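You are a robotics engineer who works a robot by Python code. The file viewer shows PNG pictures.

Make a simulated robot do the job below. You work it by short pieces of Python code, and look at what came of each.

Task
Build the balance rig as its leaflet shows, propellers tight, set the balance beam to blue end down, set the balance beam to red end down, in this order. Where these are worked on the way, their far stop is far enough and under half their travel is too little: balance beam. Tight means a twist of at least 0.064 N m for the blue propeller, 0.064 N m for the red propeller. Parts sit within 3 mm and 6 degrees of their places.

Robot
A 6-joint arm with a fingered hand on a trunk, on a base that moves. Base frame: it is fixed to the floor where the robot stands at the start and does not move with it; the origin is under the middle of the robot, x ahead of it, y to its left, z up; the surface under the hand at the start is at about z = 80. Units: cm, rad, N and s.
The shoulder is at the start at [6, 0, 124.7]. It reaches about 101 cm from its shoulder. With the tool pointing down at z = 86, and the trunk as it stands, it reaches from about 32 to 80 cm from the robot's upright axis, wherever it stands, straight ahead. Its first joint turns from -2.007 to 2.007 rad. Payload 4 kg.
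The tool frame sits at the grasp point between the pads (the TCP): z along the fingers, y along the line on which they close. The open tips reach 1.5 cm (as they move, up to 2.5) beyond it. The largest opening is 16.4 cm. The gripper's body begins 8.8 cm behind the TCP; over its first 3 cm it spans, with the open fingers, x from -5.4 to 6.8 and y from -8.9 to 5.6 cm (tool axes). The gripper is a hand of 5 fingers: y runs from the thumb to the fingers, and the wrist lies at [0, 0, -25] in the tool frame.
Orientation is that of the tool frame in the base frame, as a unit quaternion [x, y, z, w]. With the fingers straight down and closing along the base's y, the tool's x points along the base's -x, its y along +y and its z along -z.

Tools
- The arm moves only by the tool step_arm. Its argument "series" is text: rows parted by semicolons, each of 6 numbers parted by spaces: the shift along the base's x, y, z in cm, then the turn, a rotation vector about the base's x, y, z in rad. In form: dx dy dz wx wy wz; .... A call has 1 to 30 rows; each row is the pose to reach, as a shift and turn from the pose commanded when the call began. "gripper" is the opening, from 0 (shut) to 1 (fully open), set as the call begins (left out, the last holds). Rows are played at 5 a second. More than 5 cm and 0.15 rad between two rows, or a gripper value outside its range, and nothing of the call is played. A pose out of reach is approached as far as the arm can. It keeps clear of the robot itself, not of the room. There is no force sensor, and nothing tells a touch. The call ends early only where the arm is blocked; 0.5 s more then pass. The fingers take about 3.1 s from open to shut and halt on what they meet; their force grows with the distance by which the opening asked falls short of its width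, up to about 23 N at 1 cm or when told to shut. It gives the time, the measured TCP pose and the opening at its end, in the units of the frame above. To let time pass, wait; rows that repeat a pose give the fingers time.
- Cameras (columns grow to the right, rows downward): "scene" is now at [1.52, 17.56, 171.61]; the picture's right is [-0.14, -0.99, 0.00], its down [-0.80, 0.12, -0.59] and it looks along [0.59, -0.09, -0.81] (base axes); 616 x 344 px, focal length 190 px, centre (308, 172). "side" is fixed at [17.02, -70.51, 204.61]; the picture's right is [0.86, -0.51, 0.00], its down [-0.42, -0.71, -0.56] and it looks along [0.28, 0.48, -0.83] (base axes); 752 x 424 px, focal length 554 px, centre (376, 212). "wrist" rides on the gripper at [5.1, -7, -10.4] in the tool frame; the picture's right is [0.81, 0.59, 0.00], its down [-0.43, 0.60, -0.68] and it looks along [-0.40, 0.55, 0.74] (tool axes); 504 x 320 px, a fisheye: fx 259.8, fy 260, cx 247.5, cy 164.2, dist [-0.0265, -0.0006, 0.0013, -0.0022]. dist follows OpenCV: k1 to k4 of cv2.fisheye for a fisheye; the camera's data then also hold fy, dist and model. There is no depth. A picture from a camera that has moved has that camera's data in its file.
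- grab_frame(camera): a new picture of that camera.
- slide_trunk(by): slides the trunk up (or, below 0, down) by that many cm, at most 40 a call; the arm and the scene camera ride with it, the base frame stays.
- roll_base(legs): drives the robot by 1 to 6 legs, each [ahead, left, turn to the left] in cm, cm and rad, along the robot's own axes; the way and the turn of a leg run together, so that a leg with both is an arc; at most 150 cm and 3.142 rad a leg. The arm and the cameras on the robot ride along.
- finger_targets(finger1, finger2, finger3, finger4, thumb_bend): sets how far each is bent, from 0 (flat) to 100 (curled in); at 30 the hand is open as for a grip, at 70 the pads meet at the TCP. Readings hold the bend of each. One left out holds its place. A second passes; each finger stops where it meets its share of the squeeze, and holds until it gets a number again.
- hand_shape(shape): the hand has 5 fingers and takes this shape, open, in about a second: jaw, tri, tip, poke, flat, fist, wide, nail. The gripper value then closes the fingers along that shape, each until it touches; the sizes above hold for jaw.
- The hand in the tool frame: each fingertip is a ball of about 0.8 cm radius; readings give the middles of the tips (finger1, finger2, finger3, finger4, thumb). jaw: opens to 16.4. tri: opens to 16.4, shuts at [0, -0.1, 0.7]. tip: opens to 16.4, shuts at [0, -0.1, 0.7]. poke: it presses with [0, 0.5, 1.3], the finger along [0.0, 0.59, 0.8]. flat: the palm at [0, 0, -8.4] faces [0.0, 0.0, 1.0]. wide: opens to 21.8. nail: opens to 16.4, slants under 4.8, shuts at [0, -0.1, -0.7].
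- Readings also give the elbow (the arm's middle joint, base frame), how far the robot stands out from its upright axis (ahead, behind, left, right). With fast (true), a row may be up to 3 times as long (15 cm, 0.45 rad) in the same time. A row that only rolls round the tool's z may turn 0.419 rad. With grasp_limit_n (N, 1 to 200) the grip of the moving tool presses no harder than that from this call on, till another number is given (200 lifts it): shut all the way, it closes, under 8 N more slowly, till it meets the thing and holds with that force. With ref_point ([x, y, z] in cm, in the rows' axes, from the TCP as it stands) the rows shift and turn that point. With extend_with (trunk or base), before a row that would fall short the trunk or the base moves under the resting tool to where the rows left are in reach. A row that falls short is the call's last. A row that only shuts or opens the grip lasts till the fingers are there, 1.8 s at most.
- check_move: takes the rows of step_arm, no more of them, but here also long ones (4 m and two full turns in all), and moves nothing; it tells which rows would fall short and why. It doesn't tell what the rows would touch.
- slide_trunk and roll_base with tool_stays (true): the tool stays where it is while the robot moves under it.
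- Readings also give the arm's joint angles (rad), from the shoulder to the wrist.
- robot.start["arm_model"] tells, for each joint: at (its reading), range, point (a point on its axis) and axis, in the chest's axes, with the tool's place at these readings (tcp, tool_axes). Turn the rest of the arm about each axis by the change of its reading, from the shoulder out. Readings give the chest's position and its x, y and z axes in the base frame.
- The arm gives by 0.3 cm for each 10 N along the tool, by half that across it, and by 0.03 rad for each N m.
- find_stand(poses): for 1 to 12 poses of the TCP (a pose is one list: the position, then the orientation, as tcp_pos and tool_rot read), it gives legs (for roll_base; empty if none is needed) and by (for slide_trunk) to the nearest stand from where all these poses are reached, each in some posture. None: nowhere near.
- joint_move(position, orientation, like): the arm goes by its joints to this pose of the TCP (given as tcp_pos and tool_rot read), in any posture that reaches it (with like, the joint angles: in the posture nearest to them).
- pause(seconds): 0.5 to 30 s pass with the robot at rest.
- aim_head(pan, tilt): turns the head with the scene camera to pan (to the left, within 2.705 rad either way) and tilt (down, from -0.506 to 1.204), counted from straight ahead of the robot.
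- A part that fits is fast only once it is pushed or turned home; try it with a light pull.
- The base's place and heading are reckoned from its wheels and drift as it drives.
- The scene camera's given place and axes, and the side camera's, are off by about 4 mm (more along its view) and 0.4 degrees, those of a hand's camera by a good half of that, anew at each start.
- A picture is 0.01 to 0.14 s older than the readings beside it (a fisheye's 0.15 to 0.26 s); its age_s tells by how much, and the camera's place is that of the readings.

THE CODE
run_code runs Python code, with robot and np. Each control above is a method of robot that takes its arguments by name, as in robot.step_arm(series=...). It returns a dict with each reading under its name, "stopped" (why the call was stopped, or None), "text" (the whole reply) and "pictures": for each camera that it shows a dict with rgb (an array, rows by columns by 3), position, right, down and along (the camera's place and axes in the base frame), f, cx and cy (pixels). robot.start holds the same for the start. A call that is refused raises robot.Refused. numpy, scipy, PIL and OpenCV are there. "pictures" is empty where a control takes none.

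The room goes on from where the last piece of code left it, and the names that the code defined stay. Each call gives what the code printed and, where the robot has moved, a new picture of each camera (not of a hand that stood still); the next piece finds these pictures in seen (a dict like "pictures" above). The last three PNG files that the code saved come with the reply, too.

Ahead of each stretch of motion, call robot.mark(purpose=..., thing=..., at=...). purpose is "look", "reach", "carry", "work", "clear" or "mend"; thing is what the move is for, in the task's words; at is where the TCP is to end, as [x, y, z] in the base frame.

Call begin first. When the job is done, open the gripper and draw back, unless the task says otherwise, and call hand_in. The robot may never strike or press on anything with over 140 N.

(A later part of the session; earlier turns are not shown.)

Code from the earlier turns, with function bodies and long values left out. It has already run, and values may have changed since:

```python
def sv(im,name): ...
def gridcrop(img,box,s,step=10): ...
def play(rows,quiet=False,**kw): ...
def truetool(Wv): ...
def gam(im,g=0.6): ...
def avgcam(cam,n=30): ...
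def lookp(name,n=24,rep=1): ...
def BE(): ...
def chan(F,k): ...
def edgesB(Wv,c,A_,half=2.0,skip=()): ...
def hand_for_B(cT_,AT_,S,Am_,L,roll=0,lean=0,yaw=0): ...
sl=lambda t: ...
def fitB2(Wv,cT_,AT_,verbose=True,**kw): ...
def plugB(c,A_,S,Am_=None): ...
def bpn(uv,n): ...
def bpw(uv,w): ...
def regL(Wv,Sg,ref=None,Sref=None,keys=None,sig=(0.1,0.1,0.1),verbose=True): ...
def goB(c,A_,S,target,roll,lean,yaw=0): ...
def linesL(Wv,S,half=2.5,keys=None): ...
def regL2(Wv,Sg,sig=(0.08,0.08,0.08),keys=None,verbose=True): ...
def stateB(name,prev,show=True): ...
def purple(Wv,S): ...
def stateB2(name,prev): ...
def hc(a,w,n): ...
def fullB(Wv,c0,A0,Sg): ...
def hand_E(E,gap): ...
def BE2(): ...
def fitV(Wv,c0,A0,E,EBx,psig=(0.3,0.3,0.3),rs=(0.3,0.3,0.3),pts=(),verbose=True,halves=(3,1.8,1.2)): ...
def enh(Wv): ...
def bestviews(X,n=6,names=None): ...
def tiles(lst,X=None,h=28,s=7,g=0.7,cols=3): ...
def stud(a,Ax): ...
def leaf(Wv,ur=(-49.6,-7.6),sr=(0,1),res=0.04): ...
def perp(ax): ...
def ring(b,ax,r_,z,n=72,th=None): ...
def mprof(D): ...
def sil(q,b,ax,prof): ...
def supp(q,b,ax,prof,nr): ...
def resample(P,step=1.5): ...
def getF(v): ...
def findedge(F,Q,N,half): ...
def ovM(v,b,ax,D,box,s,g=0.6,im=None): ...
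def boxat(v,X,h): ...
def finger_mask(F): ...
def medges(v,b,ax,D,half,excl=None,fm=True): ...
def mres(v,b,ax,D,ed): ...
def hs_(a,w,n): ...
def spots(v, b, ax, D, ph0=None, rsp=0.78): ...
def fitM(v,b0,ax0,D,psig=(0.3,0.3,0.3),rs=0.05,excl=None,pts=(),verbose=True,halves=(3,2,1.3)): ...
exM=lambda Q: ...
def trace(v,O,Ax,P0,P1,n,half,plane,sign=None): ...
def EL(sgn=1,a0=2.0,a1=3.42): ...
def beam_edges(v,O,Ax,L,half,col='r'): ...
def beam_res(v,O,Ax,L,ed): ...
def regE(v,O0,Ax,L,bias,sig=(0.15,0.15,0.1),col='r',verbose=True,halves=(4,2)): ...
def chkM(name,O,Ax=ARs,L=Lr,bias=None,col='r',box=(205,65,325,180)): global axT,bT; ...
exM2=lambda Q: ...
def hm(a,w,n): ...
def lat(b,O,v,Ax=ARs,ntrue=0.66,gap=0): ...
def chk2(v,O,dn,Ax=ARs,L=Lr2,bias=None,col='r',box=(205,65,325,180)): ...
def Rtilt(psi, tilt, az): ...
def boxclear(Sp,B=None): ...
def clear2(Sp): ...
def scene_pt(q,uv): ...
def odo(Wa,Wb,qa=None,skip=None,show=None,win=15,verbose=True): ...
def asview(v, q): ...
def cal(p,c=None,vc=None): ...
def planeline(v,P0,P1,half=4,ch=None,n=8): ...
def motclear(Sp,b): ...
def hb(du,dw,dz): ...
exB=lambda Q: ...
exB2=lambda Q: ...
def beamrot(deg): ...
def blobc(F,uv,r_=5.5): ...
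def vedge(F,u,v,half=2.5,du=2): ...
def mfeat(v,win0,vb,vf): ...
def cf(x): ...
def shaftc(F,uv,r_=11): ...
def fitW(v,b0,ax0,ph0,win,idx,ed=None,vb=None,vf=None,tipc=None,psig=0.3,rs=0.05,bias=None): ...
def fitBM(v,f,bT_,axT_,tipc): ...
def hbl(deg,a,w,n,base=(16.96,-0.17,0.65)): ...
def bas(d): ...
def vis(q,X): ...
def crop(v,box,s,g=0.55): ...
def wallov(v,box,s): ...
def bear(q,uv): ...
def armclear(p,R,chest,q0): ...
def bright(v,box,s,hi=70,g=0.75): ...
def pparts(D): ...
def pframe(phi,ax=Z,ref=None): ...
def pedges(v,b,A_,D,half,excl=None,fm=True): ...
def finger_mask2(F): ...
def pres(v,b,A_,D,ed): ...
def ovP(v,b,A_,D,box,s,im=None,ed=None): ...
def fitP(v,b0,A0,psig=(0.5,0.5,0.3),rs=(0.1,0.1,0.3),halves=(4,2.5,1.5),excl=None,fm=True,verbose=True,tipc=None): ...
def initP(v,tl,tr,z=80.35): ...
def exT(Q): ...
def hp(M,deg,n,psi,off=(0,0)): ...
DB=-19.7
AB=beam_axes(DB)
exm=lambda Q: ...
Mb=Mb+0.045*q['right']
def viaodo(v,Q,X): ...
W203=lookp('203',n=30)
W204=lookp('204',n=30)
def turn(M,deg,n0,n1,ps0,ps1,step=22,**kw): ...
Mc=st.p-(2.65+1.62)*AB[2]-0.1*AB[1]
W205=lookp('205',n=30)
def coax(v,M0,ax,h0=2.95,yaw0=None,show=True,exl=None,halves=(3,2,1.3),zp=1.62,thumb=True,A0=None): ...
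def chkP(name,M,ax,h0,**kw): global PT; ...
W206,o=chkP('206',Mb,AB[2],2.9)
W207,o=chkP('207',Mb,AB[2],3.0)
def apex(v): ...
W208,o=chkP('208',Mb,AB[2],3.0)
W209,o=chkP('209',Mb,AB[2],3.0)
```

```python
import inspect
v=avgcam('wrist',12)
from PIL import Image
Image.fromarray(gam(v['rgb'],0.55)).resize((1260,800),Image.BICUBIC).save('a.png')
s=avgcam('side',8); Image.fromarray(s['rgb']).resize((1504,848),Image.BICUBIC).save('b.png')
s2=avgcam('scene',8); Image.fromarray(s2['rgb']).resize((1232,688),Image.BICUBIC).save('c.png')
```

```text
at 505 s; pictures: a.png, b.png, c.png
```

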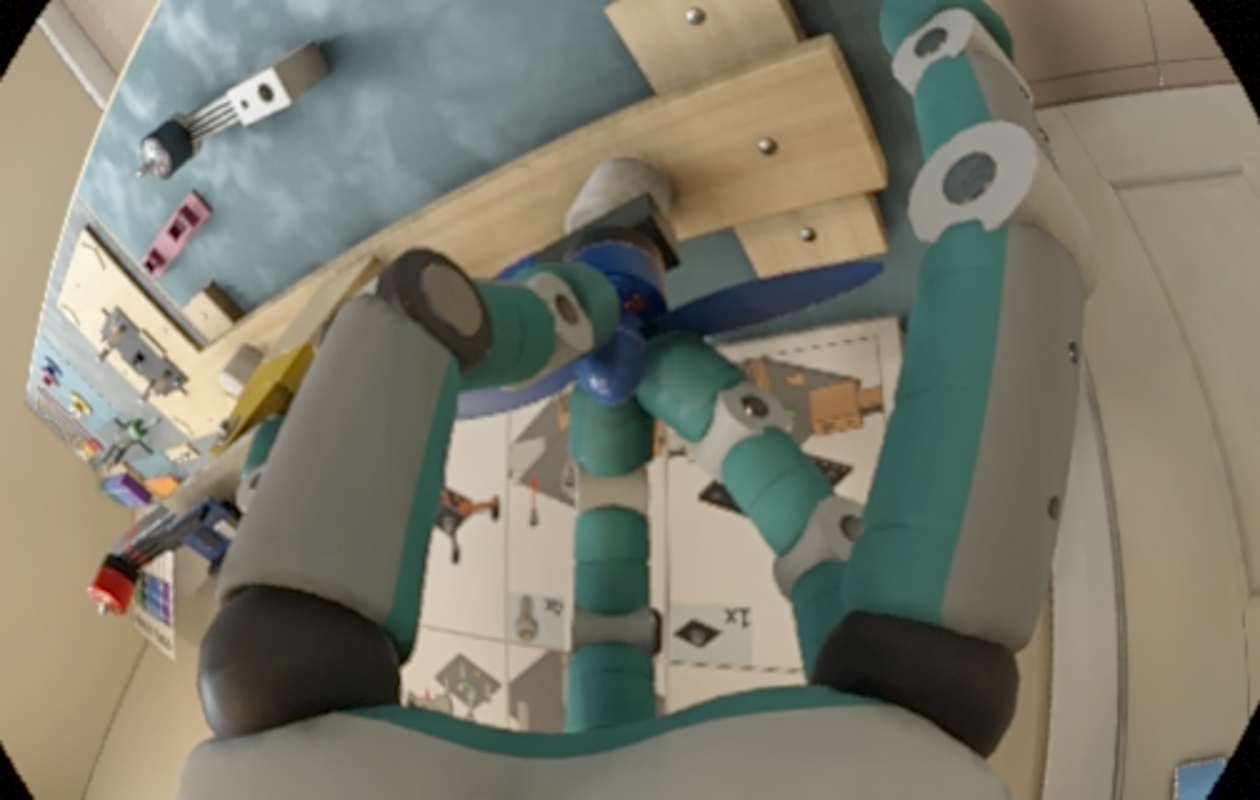

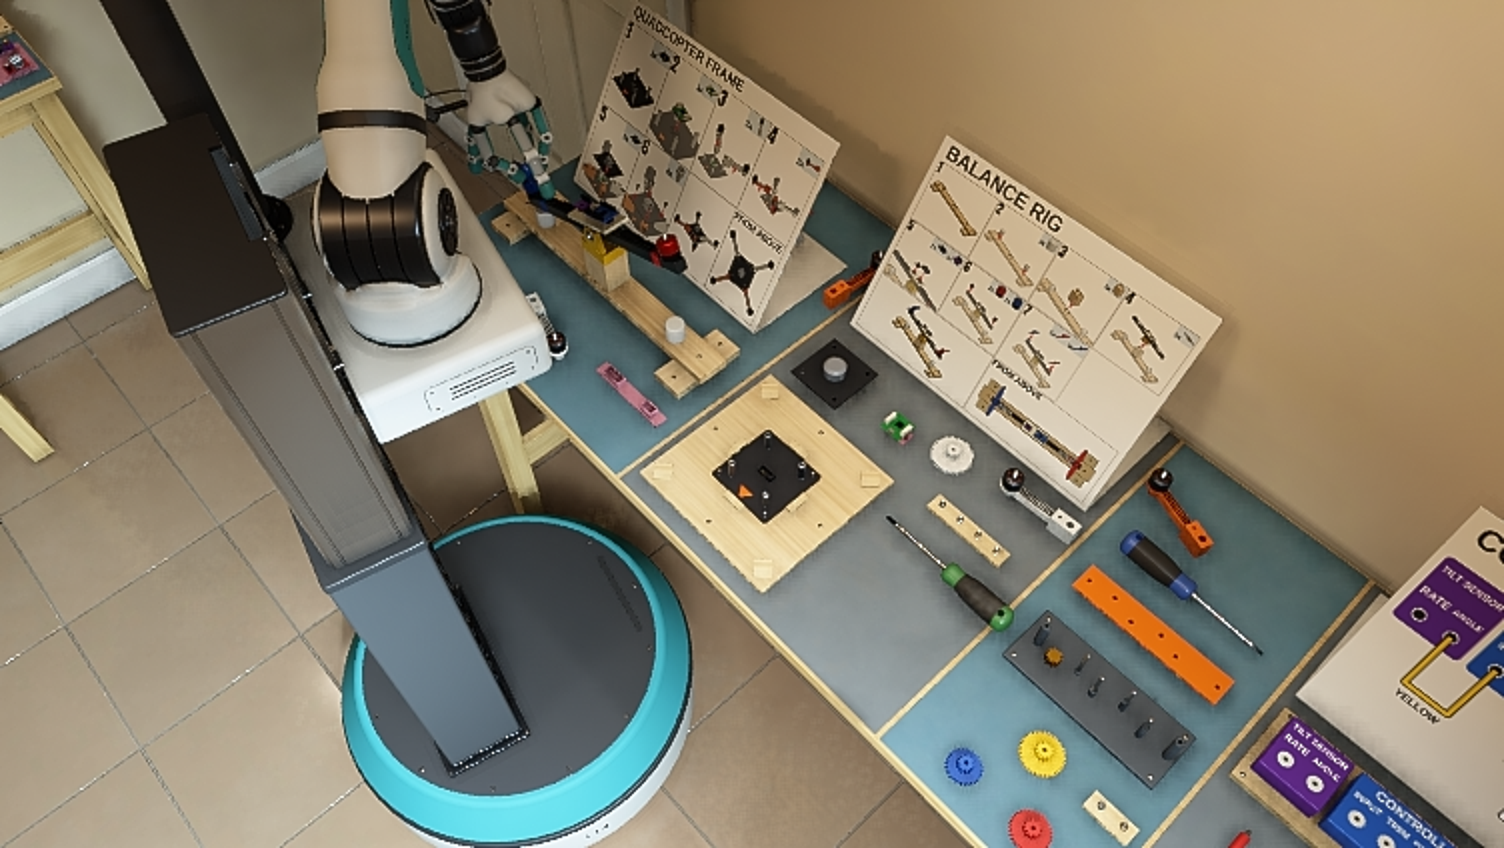

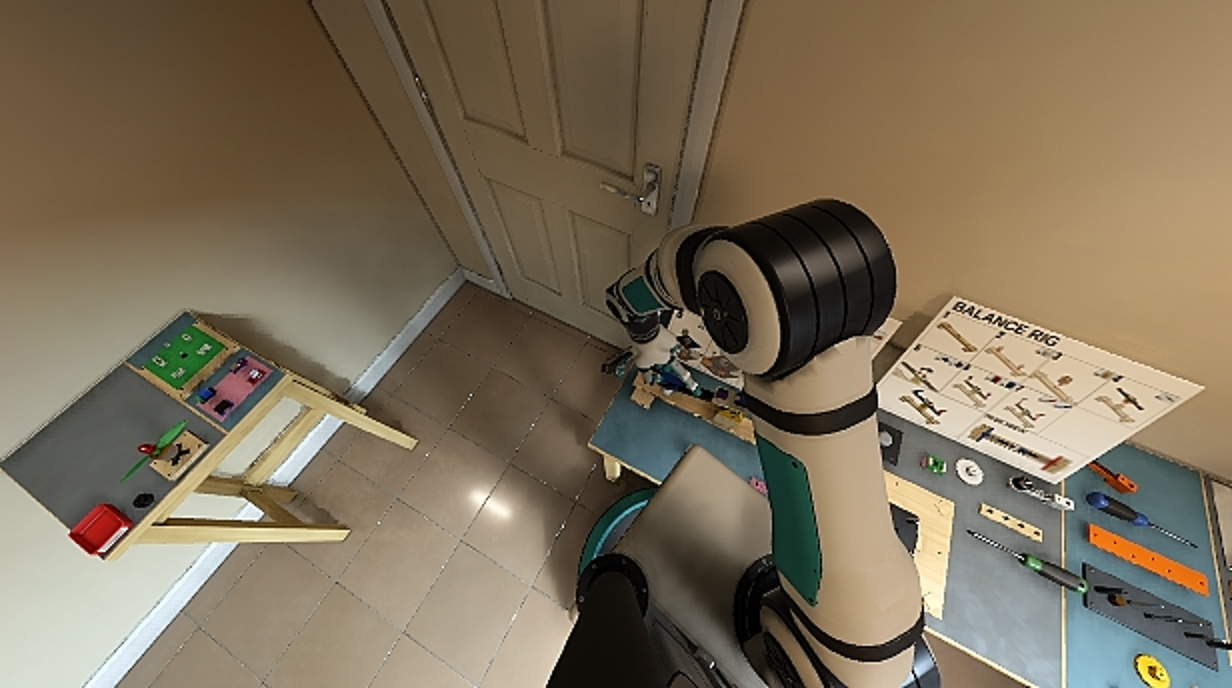

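```python
names=[k for k in globals() if k.startswith('W2') and isinstance(globals()[k],dict)]
print(names)
for k in sorted(names):
    v=globals()[k]
    if 'F' in v and 'err' in v:
        t_,R_=truetool(v)
        x=R_.apply([1,0,0])@AB.T
        try: ap=apex(v)
        except Exception as e: ap=None
        print(k,'psi~%.0f'%np.degrees(np.arctan2(x[1],x[0])),'tcp in beam',((t_-Mc)@AB.T).round(2),'err',(v['err']@AB.T).round(2),ap,v['tips'][[1,2,4]].round(2).tolist())
```

```text
['W2', 'W20', 'W21', 'W22', 'W23', 'W24', 'W25', 'W26', 'W27', 'W28', 'W29', 'W200', 'W201', 'W202', 'W203', 'W204', 'W205', 'W206', 'W207', 'W208', 'W209']
W200 psi~10 tcp in beam [-23.5   34.67 -15.03] err [ 0.28 -0.48  0.17] [ 94.3 158.   63.7] [[0.66, 1.02, 0.54], [-0.71, 0.94, 0.8], [0.04, -1.37, 0.56]]
W201 psi~134 tcp in beam [0.06 0.25 6.76] err [ 0.23 -0.44  0.18] [ 97.2 159.2  62. ] [[0.67, 0.9, 0.65], [-0.74, 0.91, 0.56], [0.04, -1.37, 0.56]]
W202 psi~134 tcp in beam [-0.07  0.1   5.37] err [ 0.06 -0.47  0.33] [ 98.  159.2  61.2] [[0.67, 0.9, 0.65], [-0.74, 0.91, 0.56], [0.04, -1.37, 0.56]]
W203 psi~135 tcp in beam [-0.    0.1   4.62] err [ 0.1  -0.44  0.3 ] [ 93.1 159.   65.9] [[0.67, 0.9, 0.65], [-0.74, 0.91, 0.56], [0.04, -1.37, 0.56]]
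W204 psi~135 tcp in beam [0.   0.1  4.27] err [ 0.22 -0.68  0.35] [ 94.3 159.7  65.4] [[0.67, 0.9, 0.65], [-0.65, 0.98, 0.57], [0.04, -1.37, 0.56]]
W205 psi~-135 tcp in beam [-0.    0.    4.12] err [ 0.23 -0.38  0.38] [ 95.5 160.2  64.7] [[0.75, 1.03, 0.67], [-0.65, 0.98, 0.57], [-0.02, -1.24, 0.6]]
W206 psi~-45 tcp in beam [ 0.   -0.    4.07] err [ 0.27 -0.34  0.4 ] [ 95.4 160.1  64.7] [[0.81, 1.02, 0.52], [-0.65, 0.98, 0.57], [0.0, -1.17, 0.45]]
W207 psi~30 tcp in beam [0.   0.   4.04] err [ 0.23 -0.34  0.41] [ 95.4 161.   65.6] [[0.72, 0.99, 0.56], [-0.65, 0.98, 0.57], [-0.03, -1.19, 0.59]]
W208 psi~105 tcp in beam [0. 0. 4.] err [ 0.09 -0.34  0.4 ] [ 95.5 159.8  64.3] [[0.72, 0.99, 0.56], [-0.65, 0.98, 0.57], [0.04, -1.31, 0.61]]
W209 psi~-5 tcp in beam [ 0.   -0.    3.98] err [ 0.25 -0.43  0.46] [ 95.5 160.9  65.4] [[0.7, 1.12, 0.59], [-0.65, 0.98, 0.57], [0.03, -1.18, 0.6]]
at 505 s; pictures: none, as the robot has not moved
```

```python
box=(205,80,290,170)
ims=[gridcrop(gam(globals()[k]['rgb'],0.45),box,6,10) for k in ['W203','W204','W205','W206','W207','W208','W209']]
ims.append(np.zeros_like(ims[0]))
sv(np.vstack([np.hstack(ims[:4]),np.hstack(ims[4:])]),'a.png')
```

```text
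at 505 s; pictures: none, as the robot has not moved
```

```python
ims=[gridcrop(gam(globals()[k]['rgb'],0.45),box,5,10) for k in ['W204','W205','W206','W207','W208','W209']]
sv(np.vstack([np.hstack(ims[:3]),np.hstack(ims[3:])]),'b.png')
```

```text
at 505 s; pictures: b.png
```

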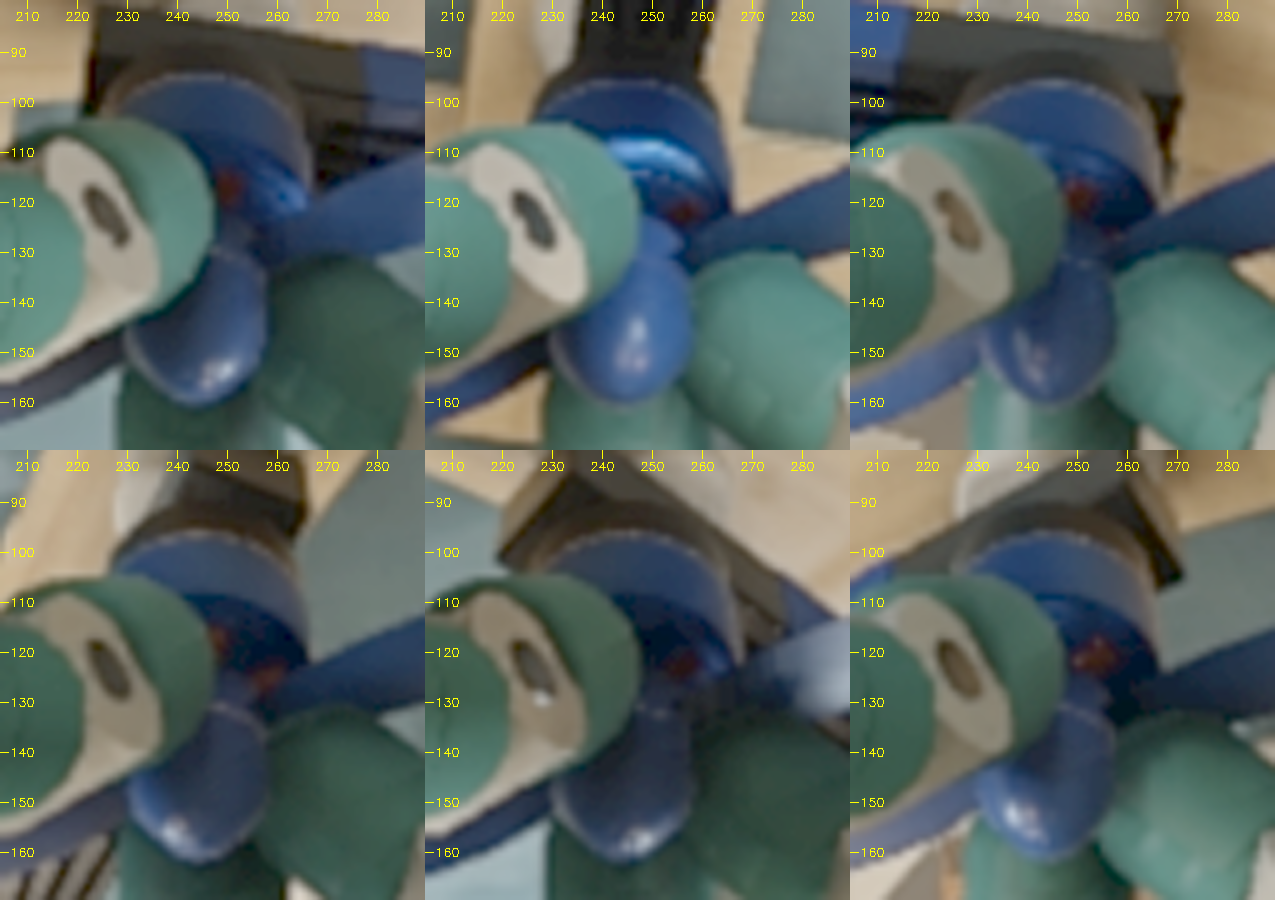

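```python
robot.mark(purpose='work',thing='blue propeller',at=list(np.round(Mc+(2.16+1.62)*AB[2],1)))
r=play(turn(Mc,DB,2.36,2.16,5,225))
W210=lookp('W210',n=30); print(apex(W210),(W210['err']@AB.T).round(2),W210['tips'][[1,2,4]].round(2).tolist())
ims=[gridcrop(gam(globals()[k]['rgb'],0.45),(170,60,330,180),4,10) for k in ['W205','W210']]
sv(np.hstack(ims),'b.png')
```

```text
t 507.8 tcp [50.07, 50.27, 91.87] rot [0.946, -0.275, 0.082, 0.149] open 1.2 stopped None
  err [-0.547  0.331  0.662] rot err(mrad) [1.928 0.215 8.632] joints [-1.093, 0.719, 0.0, 1.904, -0.305, 0.806, -2.817]
  bend [27.0, 69.0, 69.0, 27.0, 66.0] tips [[8.93, -2.94, 0.45], [0.64, 1.0, 0.59], [-0.71, 0.84, 0.59], [-8.86, -2.93, 0.48], [-0.03, -1.3, 0.57]]
camtool err [-0.662  0.399  0.507] [-0.313 -0.066  8.869]
t 508.3 err [-0.54  0.33  0.66] in beam [ 0.17 -0.46  0.77] bend [27.0, 69.0, 69.0, 27.0, 66.0] open 1.2
[ 94.5 160.8  66.3] [ 0.19 -0.46  0.77] [[0.64, 1.0, 0.59], [-0.71, 0.84, 0.59], [-0.03, -1.3, 0.57]]
at 508 s; pictures: scene, wrist, side, b.png
```

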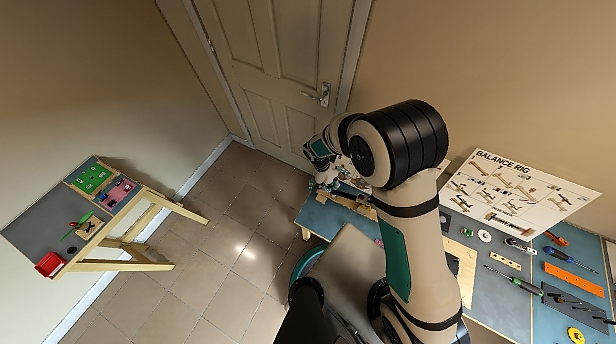

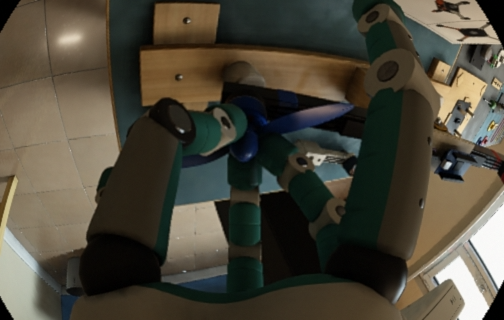

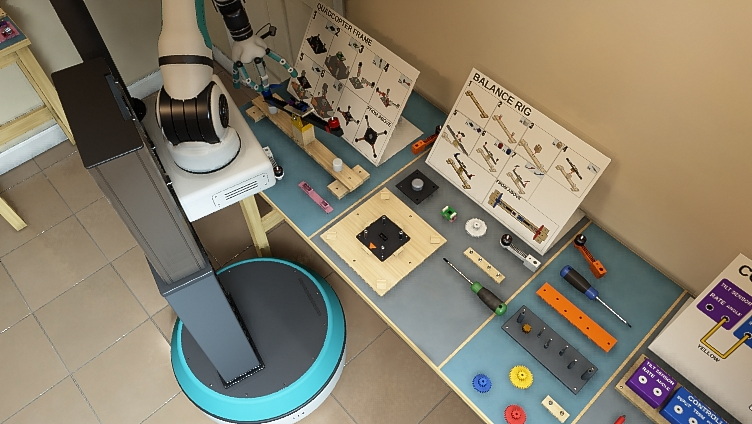

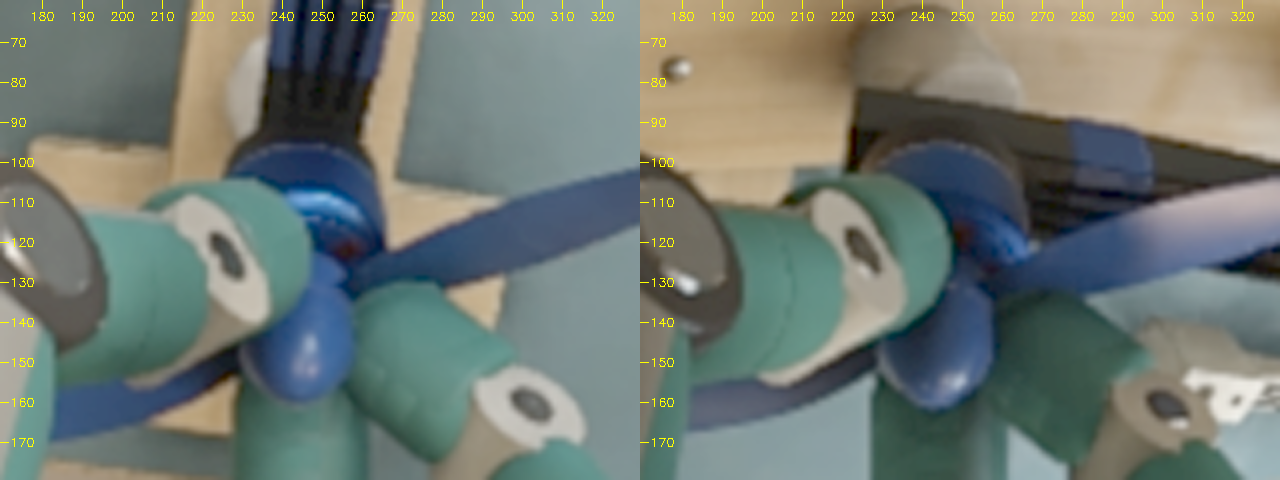

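```python
r=play(turn(Mc,DB,2.16,2.16,225,45))
W211=lookp('W211',n=30); print(apex(W211),(W211['err']@AB.T).round(2),W211['tips'][[1,2,4]].round(2).tolist())
ims=[gridcrop(gam(globals()[k]['rgb'],0.45),(170,60,330,180),4,10) for k in ['W206','W211','W204','W210']]
sv(np.vstack([np.hstack(ims[:2]),np.hstack(ims[2:])]),'b.png')
```

```text
t 510.5 tcp [50.15, 50.25, 91.83] rot [0.276, 0.946, -0.148, 0.083] open 1.2 stopped None
  err [-0.467  0.311  0.622] rot err(mrad) [ 3.423 -2.534  7.204] joints [-1.093, 0.721, 0.0, 1.904, -0.309, 0.801, 0.332]
  bend [27.0, 68.0, 68.0, 27.0, 66.0] tips [[8.93, -2.94, 0.45], [0.85, 1.03, 0.6], [-0.61, 0.96, 0.49], [-8.86, -2.93, 0.48], [0.04, -1.38, 0.44]]
camtool err [-0.28   0.49   0.587] [ 5.66  -3.032  7.406]
t 511.0 err [-0.47  0.31  0.62] in beam [ 0.15 -0.39  0.72] bend [27.0, 68.0, 68.0, 27.0, 66.0] open 1.17
[ 95.4 160.6  65.2] [ 0.17 -0.39  0.72] [[0.85, 1.03, 0.6], [-0.61, 0.96, 0.49], [0.04, -1.38, 0.44]]
at 511 s; pictures: scene, wrist, side, b.png
```

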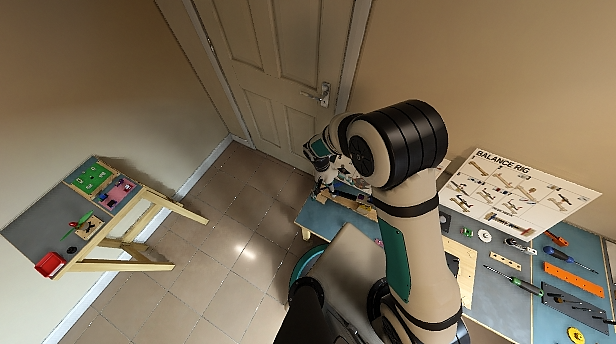

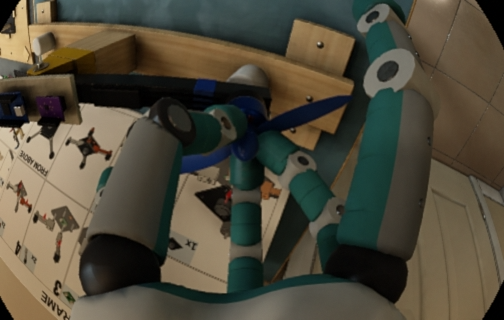

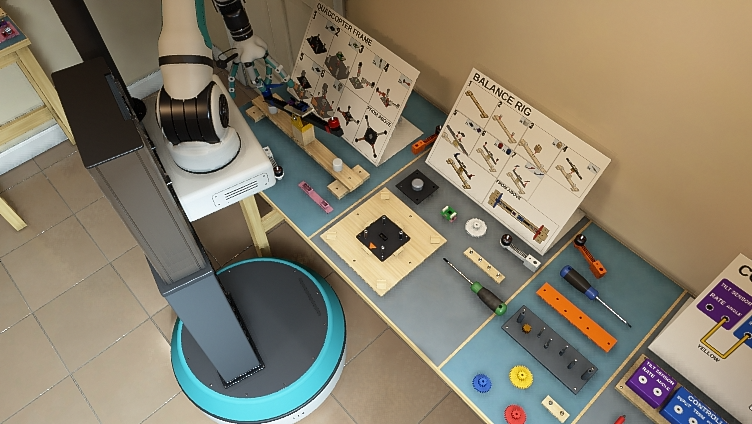

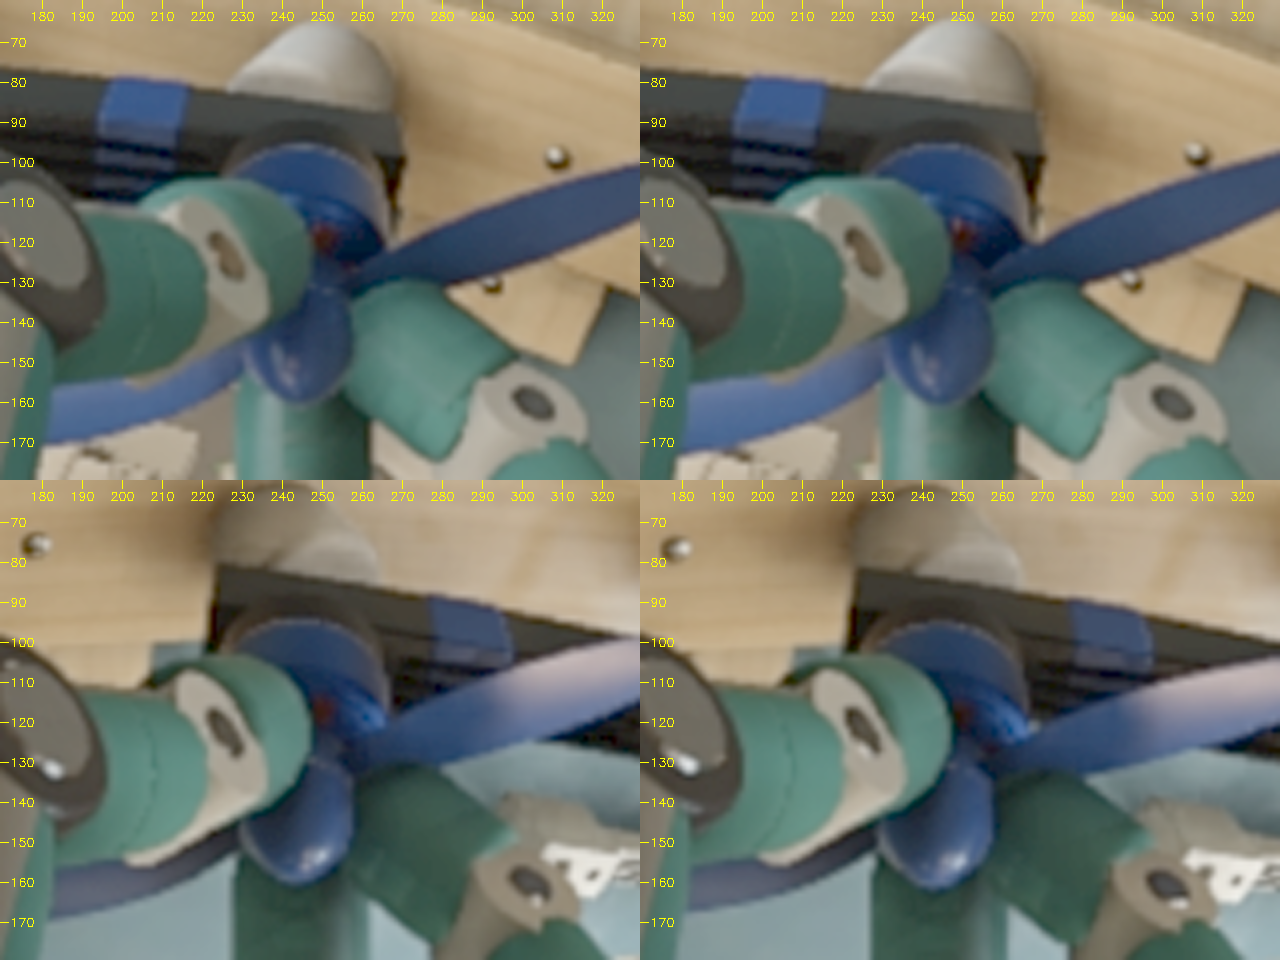

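```python
r=play(turn(Mc,DB,2.16,2.2,45,-105))
W212=lookp('W212',n=30); print(apex(W212),(W212['err']@AB.T).round(2),W212['tips'][[1,2,4]].round(2).tolist())
S212=avgcam('side',20)
r=play(turn(Mc,DB,2.2,2.75,-105,-105)+turn(Mc,DB,2.2,3.25,-105,-105))
W213=lookp('W213',n=30); print(apex(W213),(W213['err']@AB.T).round(2),W213['tips'][[1,2,4]].round(2).tolist())
S213=avgcam('side',20)
ims=[gridcrop(gam(globals()[k]['rgb'],0.45),(170,40,330,180),4,10) for k in ['W212','W213']]
ims2=[gridcrop(gam(globals()[k]['rgb'],0.7),(240,75,368,150),5,10) for k in ['S212','S213']]
sv(np.vstack([np.hstack(ims),np.hstack(ims2)]),'b.png')
```

```text
t 512.8 tcp [50.21, 50.22, 91.84] rot [0.985, -0.022, 0.04, 0.167] open 1.18 stopped None
  err [-0.404  0.268  0.594] rot err(mrad) [-1.575  1.173  5.88 ] joints [-1.093, 0.723, 0.0, 1.901, -0.304, 0.808, 2.941]
  bend [27.0, 68.0, 69.0, 27.0, 67.0] tips [[8.93, -2.94, 0.45], [0.8, 0.86, 0.62], [-0.61, 0.96, 0.49], [-8.86, -2.93, 0.48], [0.07, -1.33, 0.61]]
camtool err [-0.509  0.397  0.502] [-3.5    1.265  9.475]
t 513.3 err [-0.39  0.27  0.59] in beam [ 0.11 -0.33  0.68] bend [27.0, 68.0, 69.0, 27.0, 67.0] open 1.18
[ 95.4 160.7  65.3] [ 0.12 -0.33  0.68] [[0.69, 0.97, 0.53], [-0.71, 0.96, 0.61], [0.07, -1.33, 0.61]]
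t 514.1 tcp [50.18, 50.26, 92.39] rot [0.985, -0.021, 0.038, 0.168] open 1.16 stopped None
  err [-0.36  -0.038  0.156] rot err(mrad) [-3.525  5.494  7.104] joints [-1.094, 0.709, 0.0, 1.902, -0.298, 0.824, 2.936]
  bend [27.0, 68.0, 68.0, 27.0, 67.0] tips [[8.93, -2.94, 0.45], [0.69, 0.97, 0.53], [-0.71, 0.96, 0.61], [-8.86, -2.93, 0.48], [0.07, -1.33, 0.61]]
camtool err [-0.489  0.028  0.215] [-5.773  3.141  8.442]
t 514.6 err [-0.35 -0.04  0.14] in beam [-0.02 -0.35  0.14] bend [27.0, 68.0, 68.0, 27.0, 67.0] open 1.16
[ 94.3 160.6  66.3] [-0.01 -0.35  0.14] [[0.69, 0.97, 0.53], [-0.71, 0.96, 0.61], [0.07, -1.33, 0.61]]
at 515 s; pictures: scene, wrist, side, b.png
```

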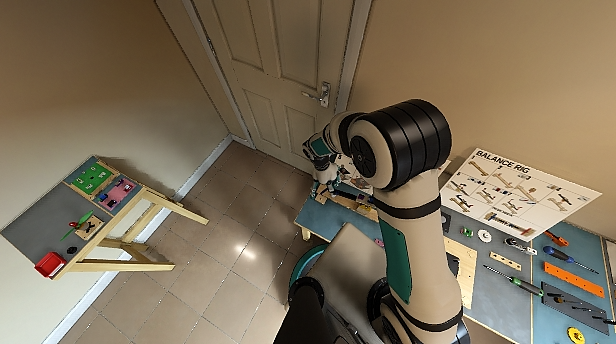

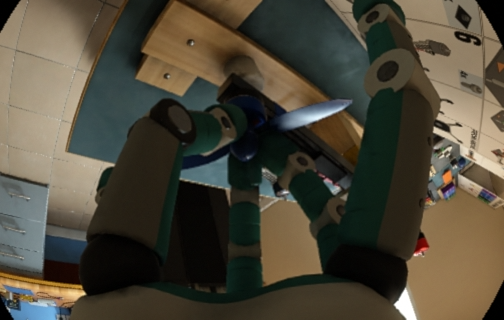

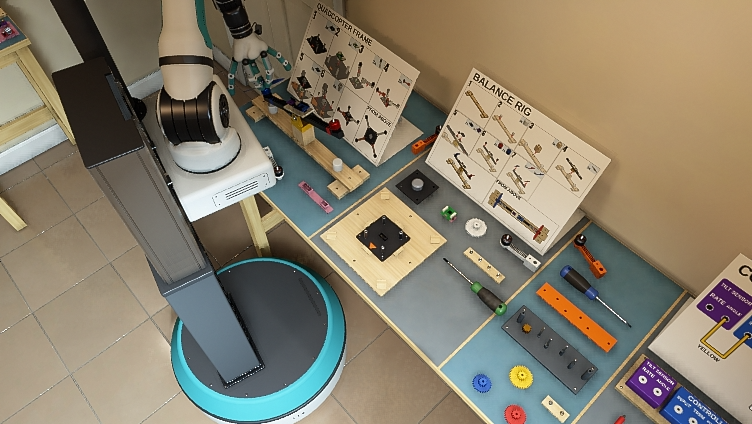

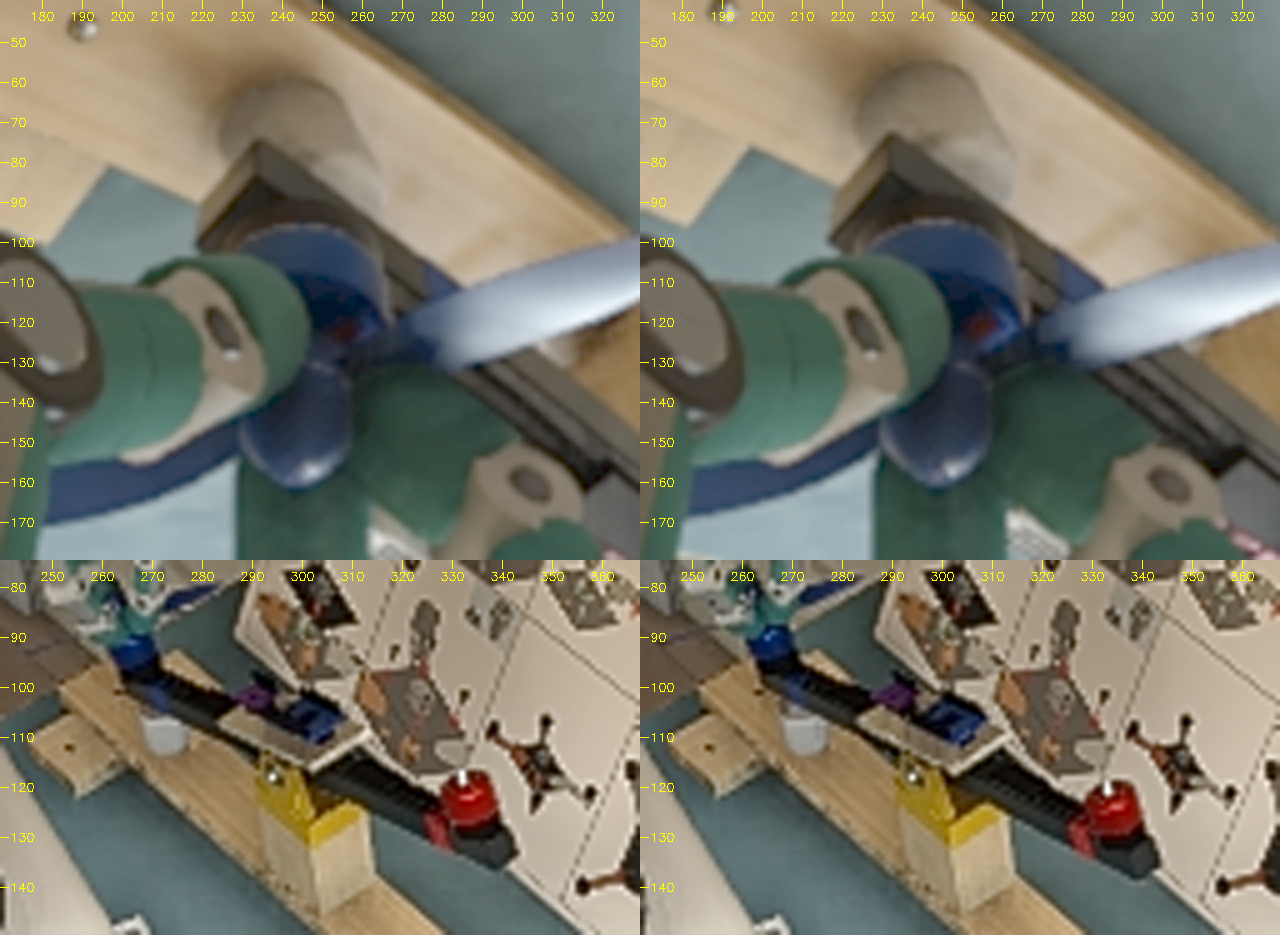

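```python
r=play(turn(Mc,DB,3.25,2.5,-105,-105),quiet=True)
rows=turn(Mc,DB,2.5,2.7,-105,-105)+turn(Mc,DB,2.7,3.3,-105,-105)+turn(Mc,DB,3.3,3.9,-105,-105)
r=play(rows,gripper=0.22)
W214=lookp('W214',n=30); print((W214['err']@AB.T).round(2),W214['tips'][[1,2,4]].round(2).tolist())
sv(gridcrop(gam(W214['rgb'],0.45),(170,50,330,170),7,10),'b.png')
```

```text
t 516.0 tcp [50.01, 50.7, 92.96] rot [0.985, -0.02, 0.039, 0.167] open 2.57 stopped None
  err [-0.484  0.187  0.114] rot err(mrad) [-1.686  3.808  9.487] joints [-1.098, 0.7, 0.0, 1.897, -0.293, 0.836, 2.932]
  bend [22.0, 65.0, 65.0, 23.0, 64.0] tips [[9.52, -3.1, 0.3], [1.11, 1.51, 0.59], [-1.09, 1.5, 0.6], [-9.39, -3.06, 0.26], [-0.09, -1.92, 0.57]]
camtool err [-0.585  0.232  0.151] [-3.835  2.533  7.785]
t 516.7 err [-0.48  0.17  0.11] in beam [ 0.21 -0.44  0.2 ] bend [0.0, 61.0, 61.0, 0.0, 61.0] open 3.7
[ 0.21 -0.44  0.2 ] [[1.59, 2.05, 0.62], [-1.62, 2.17, 0.73], [0.0, -2.56, 0.59]]
at 517 s; pictures: scene, wrist, side, b.png
```

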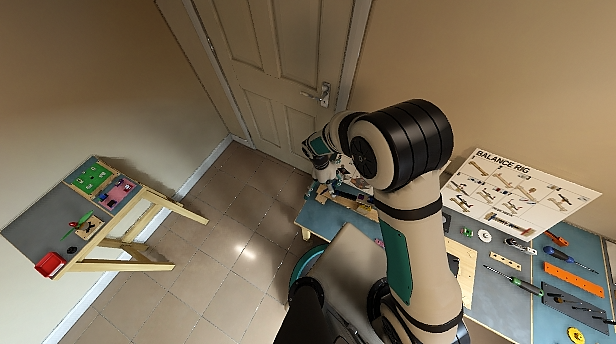

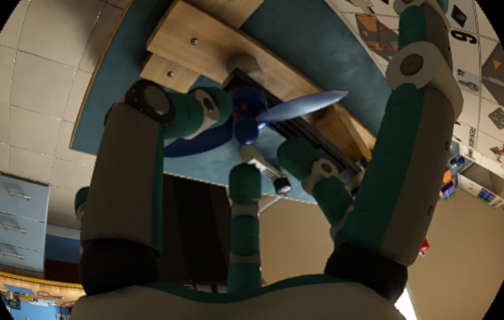

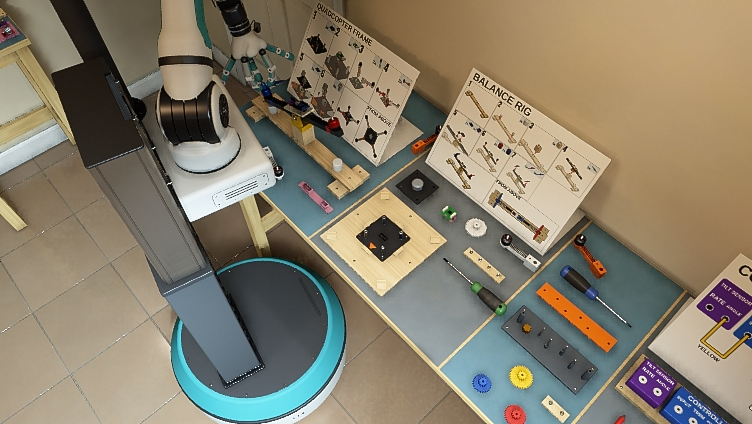

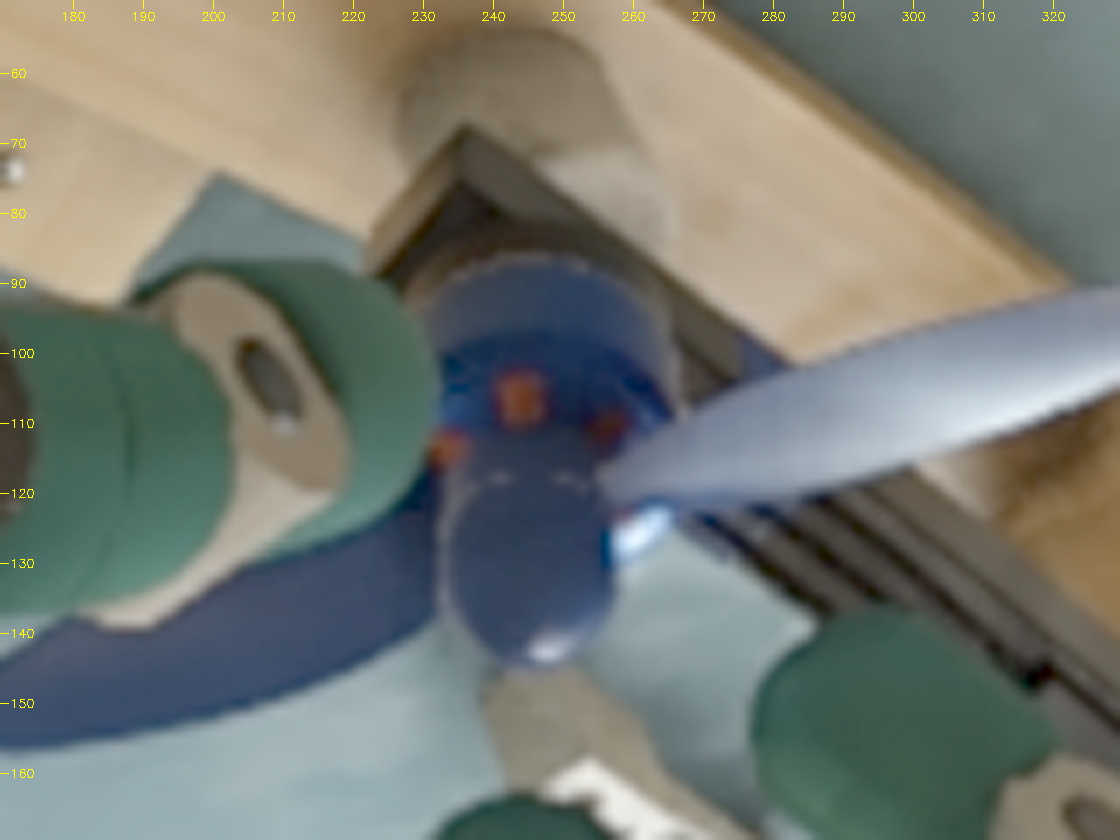

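```python
exO=lambda Q:((Q[:,0]<234.5)&(Q[:,1]>84)&(Q[:,1]<141)&((Q[:,0]-205)**2/30.5**2+(Q[:,1]-106)**2/26**2<1.1))|(Q[:,0]<212)&(Q[:,1]<143)
o214=coax(W214,Mb,AB[2],h0=2.95,zp=None,thumb=False,exl=exO,halves=(4,3,2,1.3))
print((o214[0]-Mb)@AB.T)
```

```text
h 3.046 +-0.028  yaw in tool 13.9  yaw on beam (cw) 118.4 prop in tool [0.1  0.06 2.77] tilt [1.  0.9] n 29 13
[-0.061 -0.006 -0.292]
at 517 s; pictures: a.png
```

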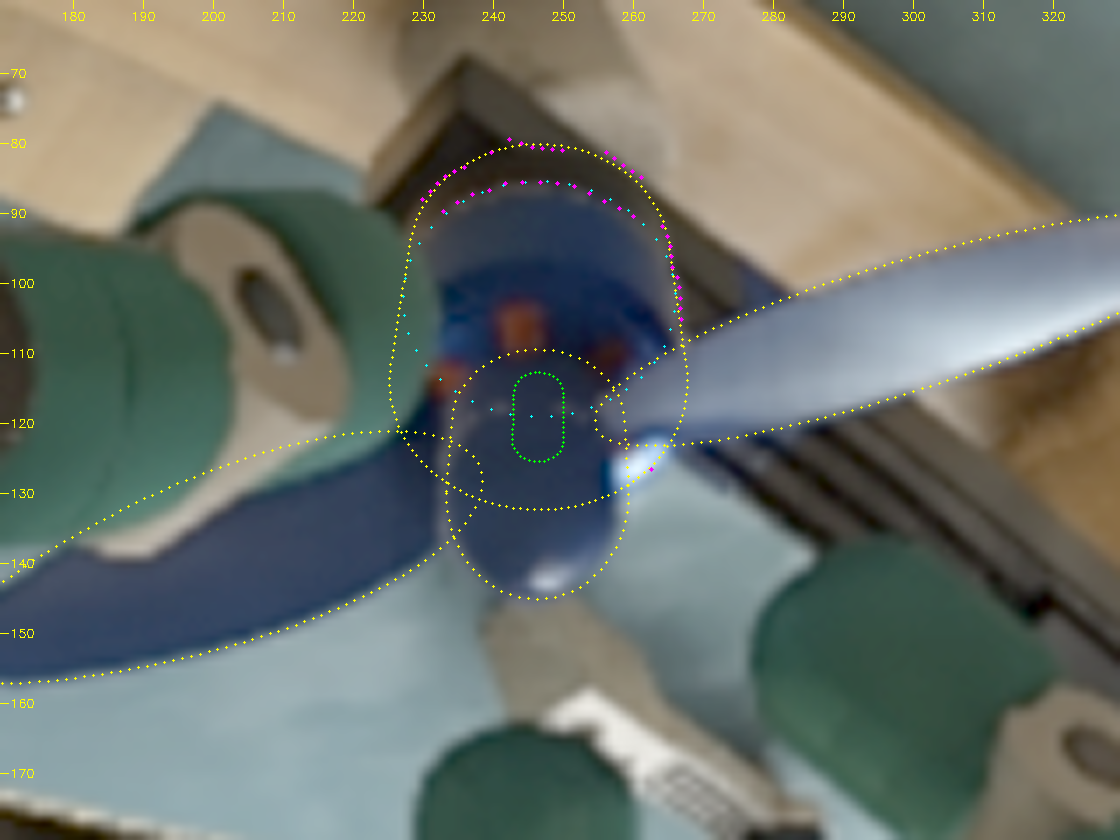

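```python
robot.mark(purpose='reach',thing='blue propeller',at=list(np.round(Mc+(3.9+1.62)*AB[2],1)))
r=play(turn(Mc,DB,3.9,3.9,-105,0,step=23),gripper=0.3)
W215=lookp('W215',n=30); print((W215['err']@AB.T).round(2),W215['tips'][[1,2,4]].round(2).tolist())
r=play(turn(Mc,DB,3.9,3.9,0,110,step=23))
W216=lookp('W216',n=30); print((W216['err']@AB.T).round(2),W216['tips'][[1,2,4]].round(2).tolist())
sv(gridcrop(gam(W215['rgb'],0.45),(170,50,330,170),7,10),'b.png'); sv(gridcrop(gam(W216['rgb'],0.45),(170,50,330,170),7,10),'c.png')
```

```text
t 518.1 tcp [50.0, 50.55, 92.99] rot [0.616, 0.769, -0.108, 0.132] open 4.99 stopped None
  err [-0.494  0.037  0.144] rot err(mrad) [0.283 3.624 8.442] joints [-1.098, 0.695, 0.0, 1.904, -0.295, 0.831, 1.101]
  bend [0.0, 58.0, 58.0, 0.0, 58.0] tips [[11.26, -3.66, -1.11], [1.87, 2.65, 0.56], [-1.91, 2.59, 0.68], [-11.28, -3.77, -1.09], [0.02, -3.23, 0.62]]
camtool err [-0.461  0.032  0.424] [-0.232  2.986  6.105]
t 518.6 err [-0.5  -0.    0.13] in beam [ 0.05 -0.49  0.16] bend [0.0, 58.0, 58.0, 0.0, 58.0] open 4.99
[ 0.05 -0.49  0.16] [[1.87, 2.65, 0.56], [-1.91, 2.59, 0.68], [0.02, -3.23, 0.62]]
t 520.1 tcp [49.94, 50.66, 93.11] rot [-0.279, 0.945, -0.17, -0.014] open 4.99 stopped None
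  err [-0.554  0.147  0.264] rot err(mrad) [-0.428  6.854 12.921] joints [-1.098, 0.696, 0.0, 1.899, -0.29, 0.834, -0.829]
  bend [0.0, 58.0, 58.0, 0.0, 58.0] tips [[11.26, -3.66, -1.11], [1.87, 2.65, 0.56], [-1.91, 2.59, 0.68], [-11.28, -3.77, -1.09], [0.02, -3.23, 0.62]]
camtool err [-0.334  0.122  0.222] [-0.902  8.393  9.419]
t 520.6 err [-0.52  0.11  0.26] in beam [ 0.11 -0.49  0.32] bend [0.0, 58.0, 58.0, 0.0, 58.0] open 4.99
[ 0.11 -0.49  0.32] [[1.87, 2.65, 0.56], [-1.91, 2.59, 0.68], [0.02, -3.23, 0.62]]
at 521 s; pictures: scene, wrist, side, b.png, c.png
```

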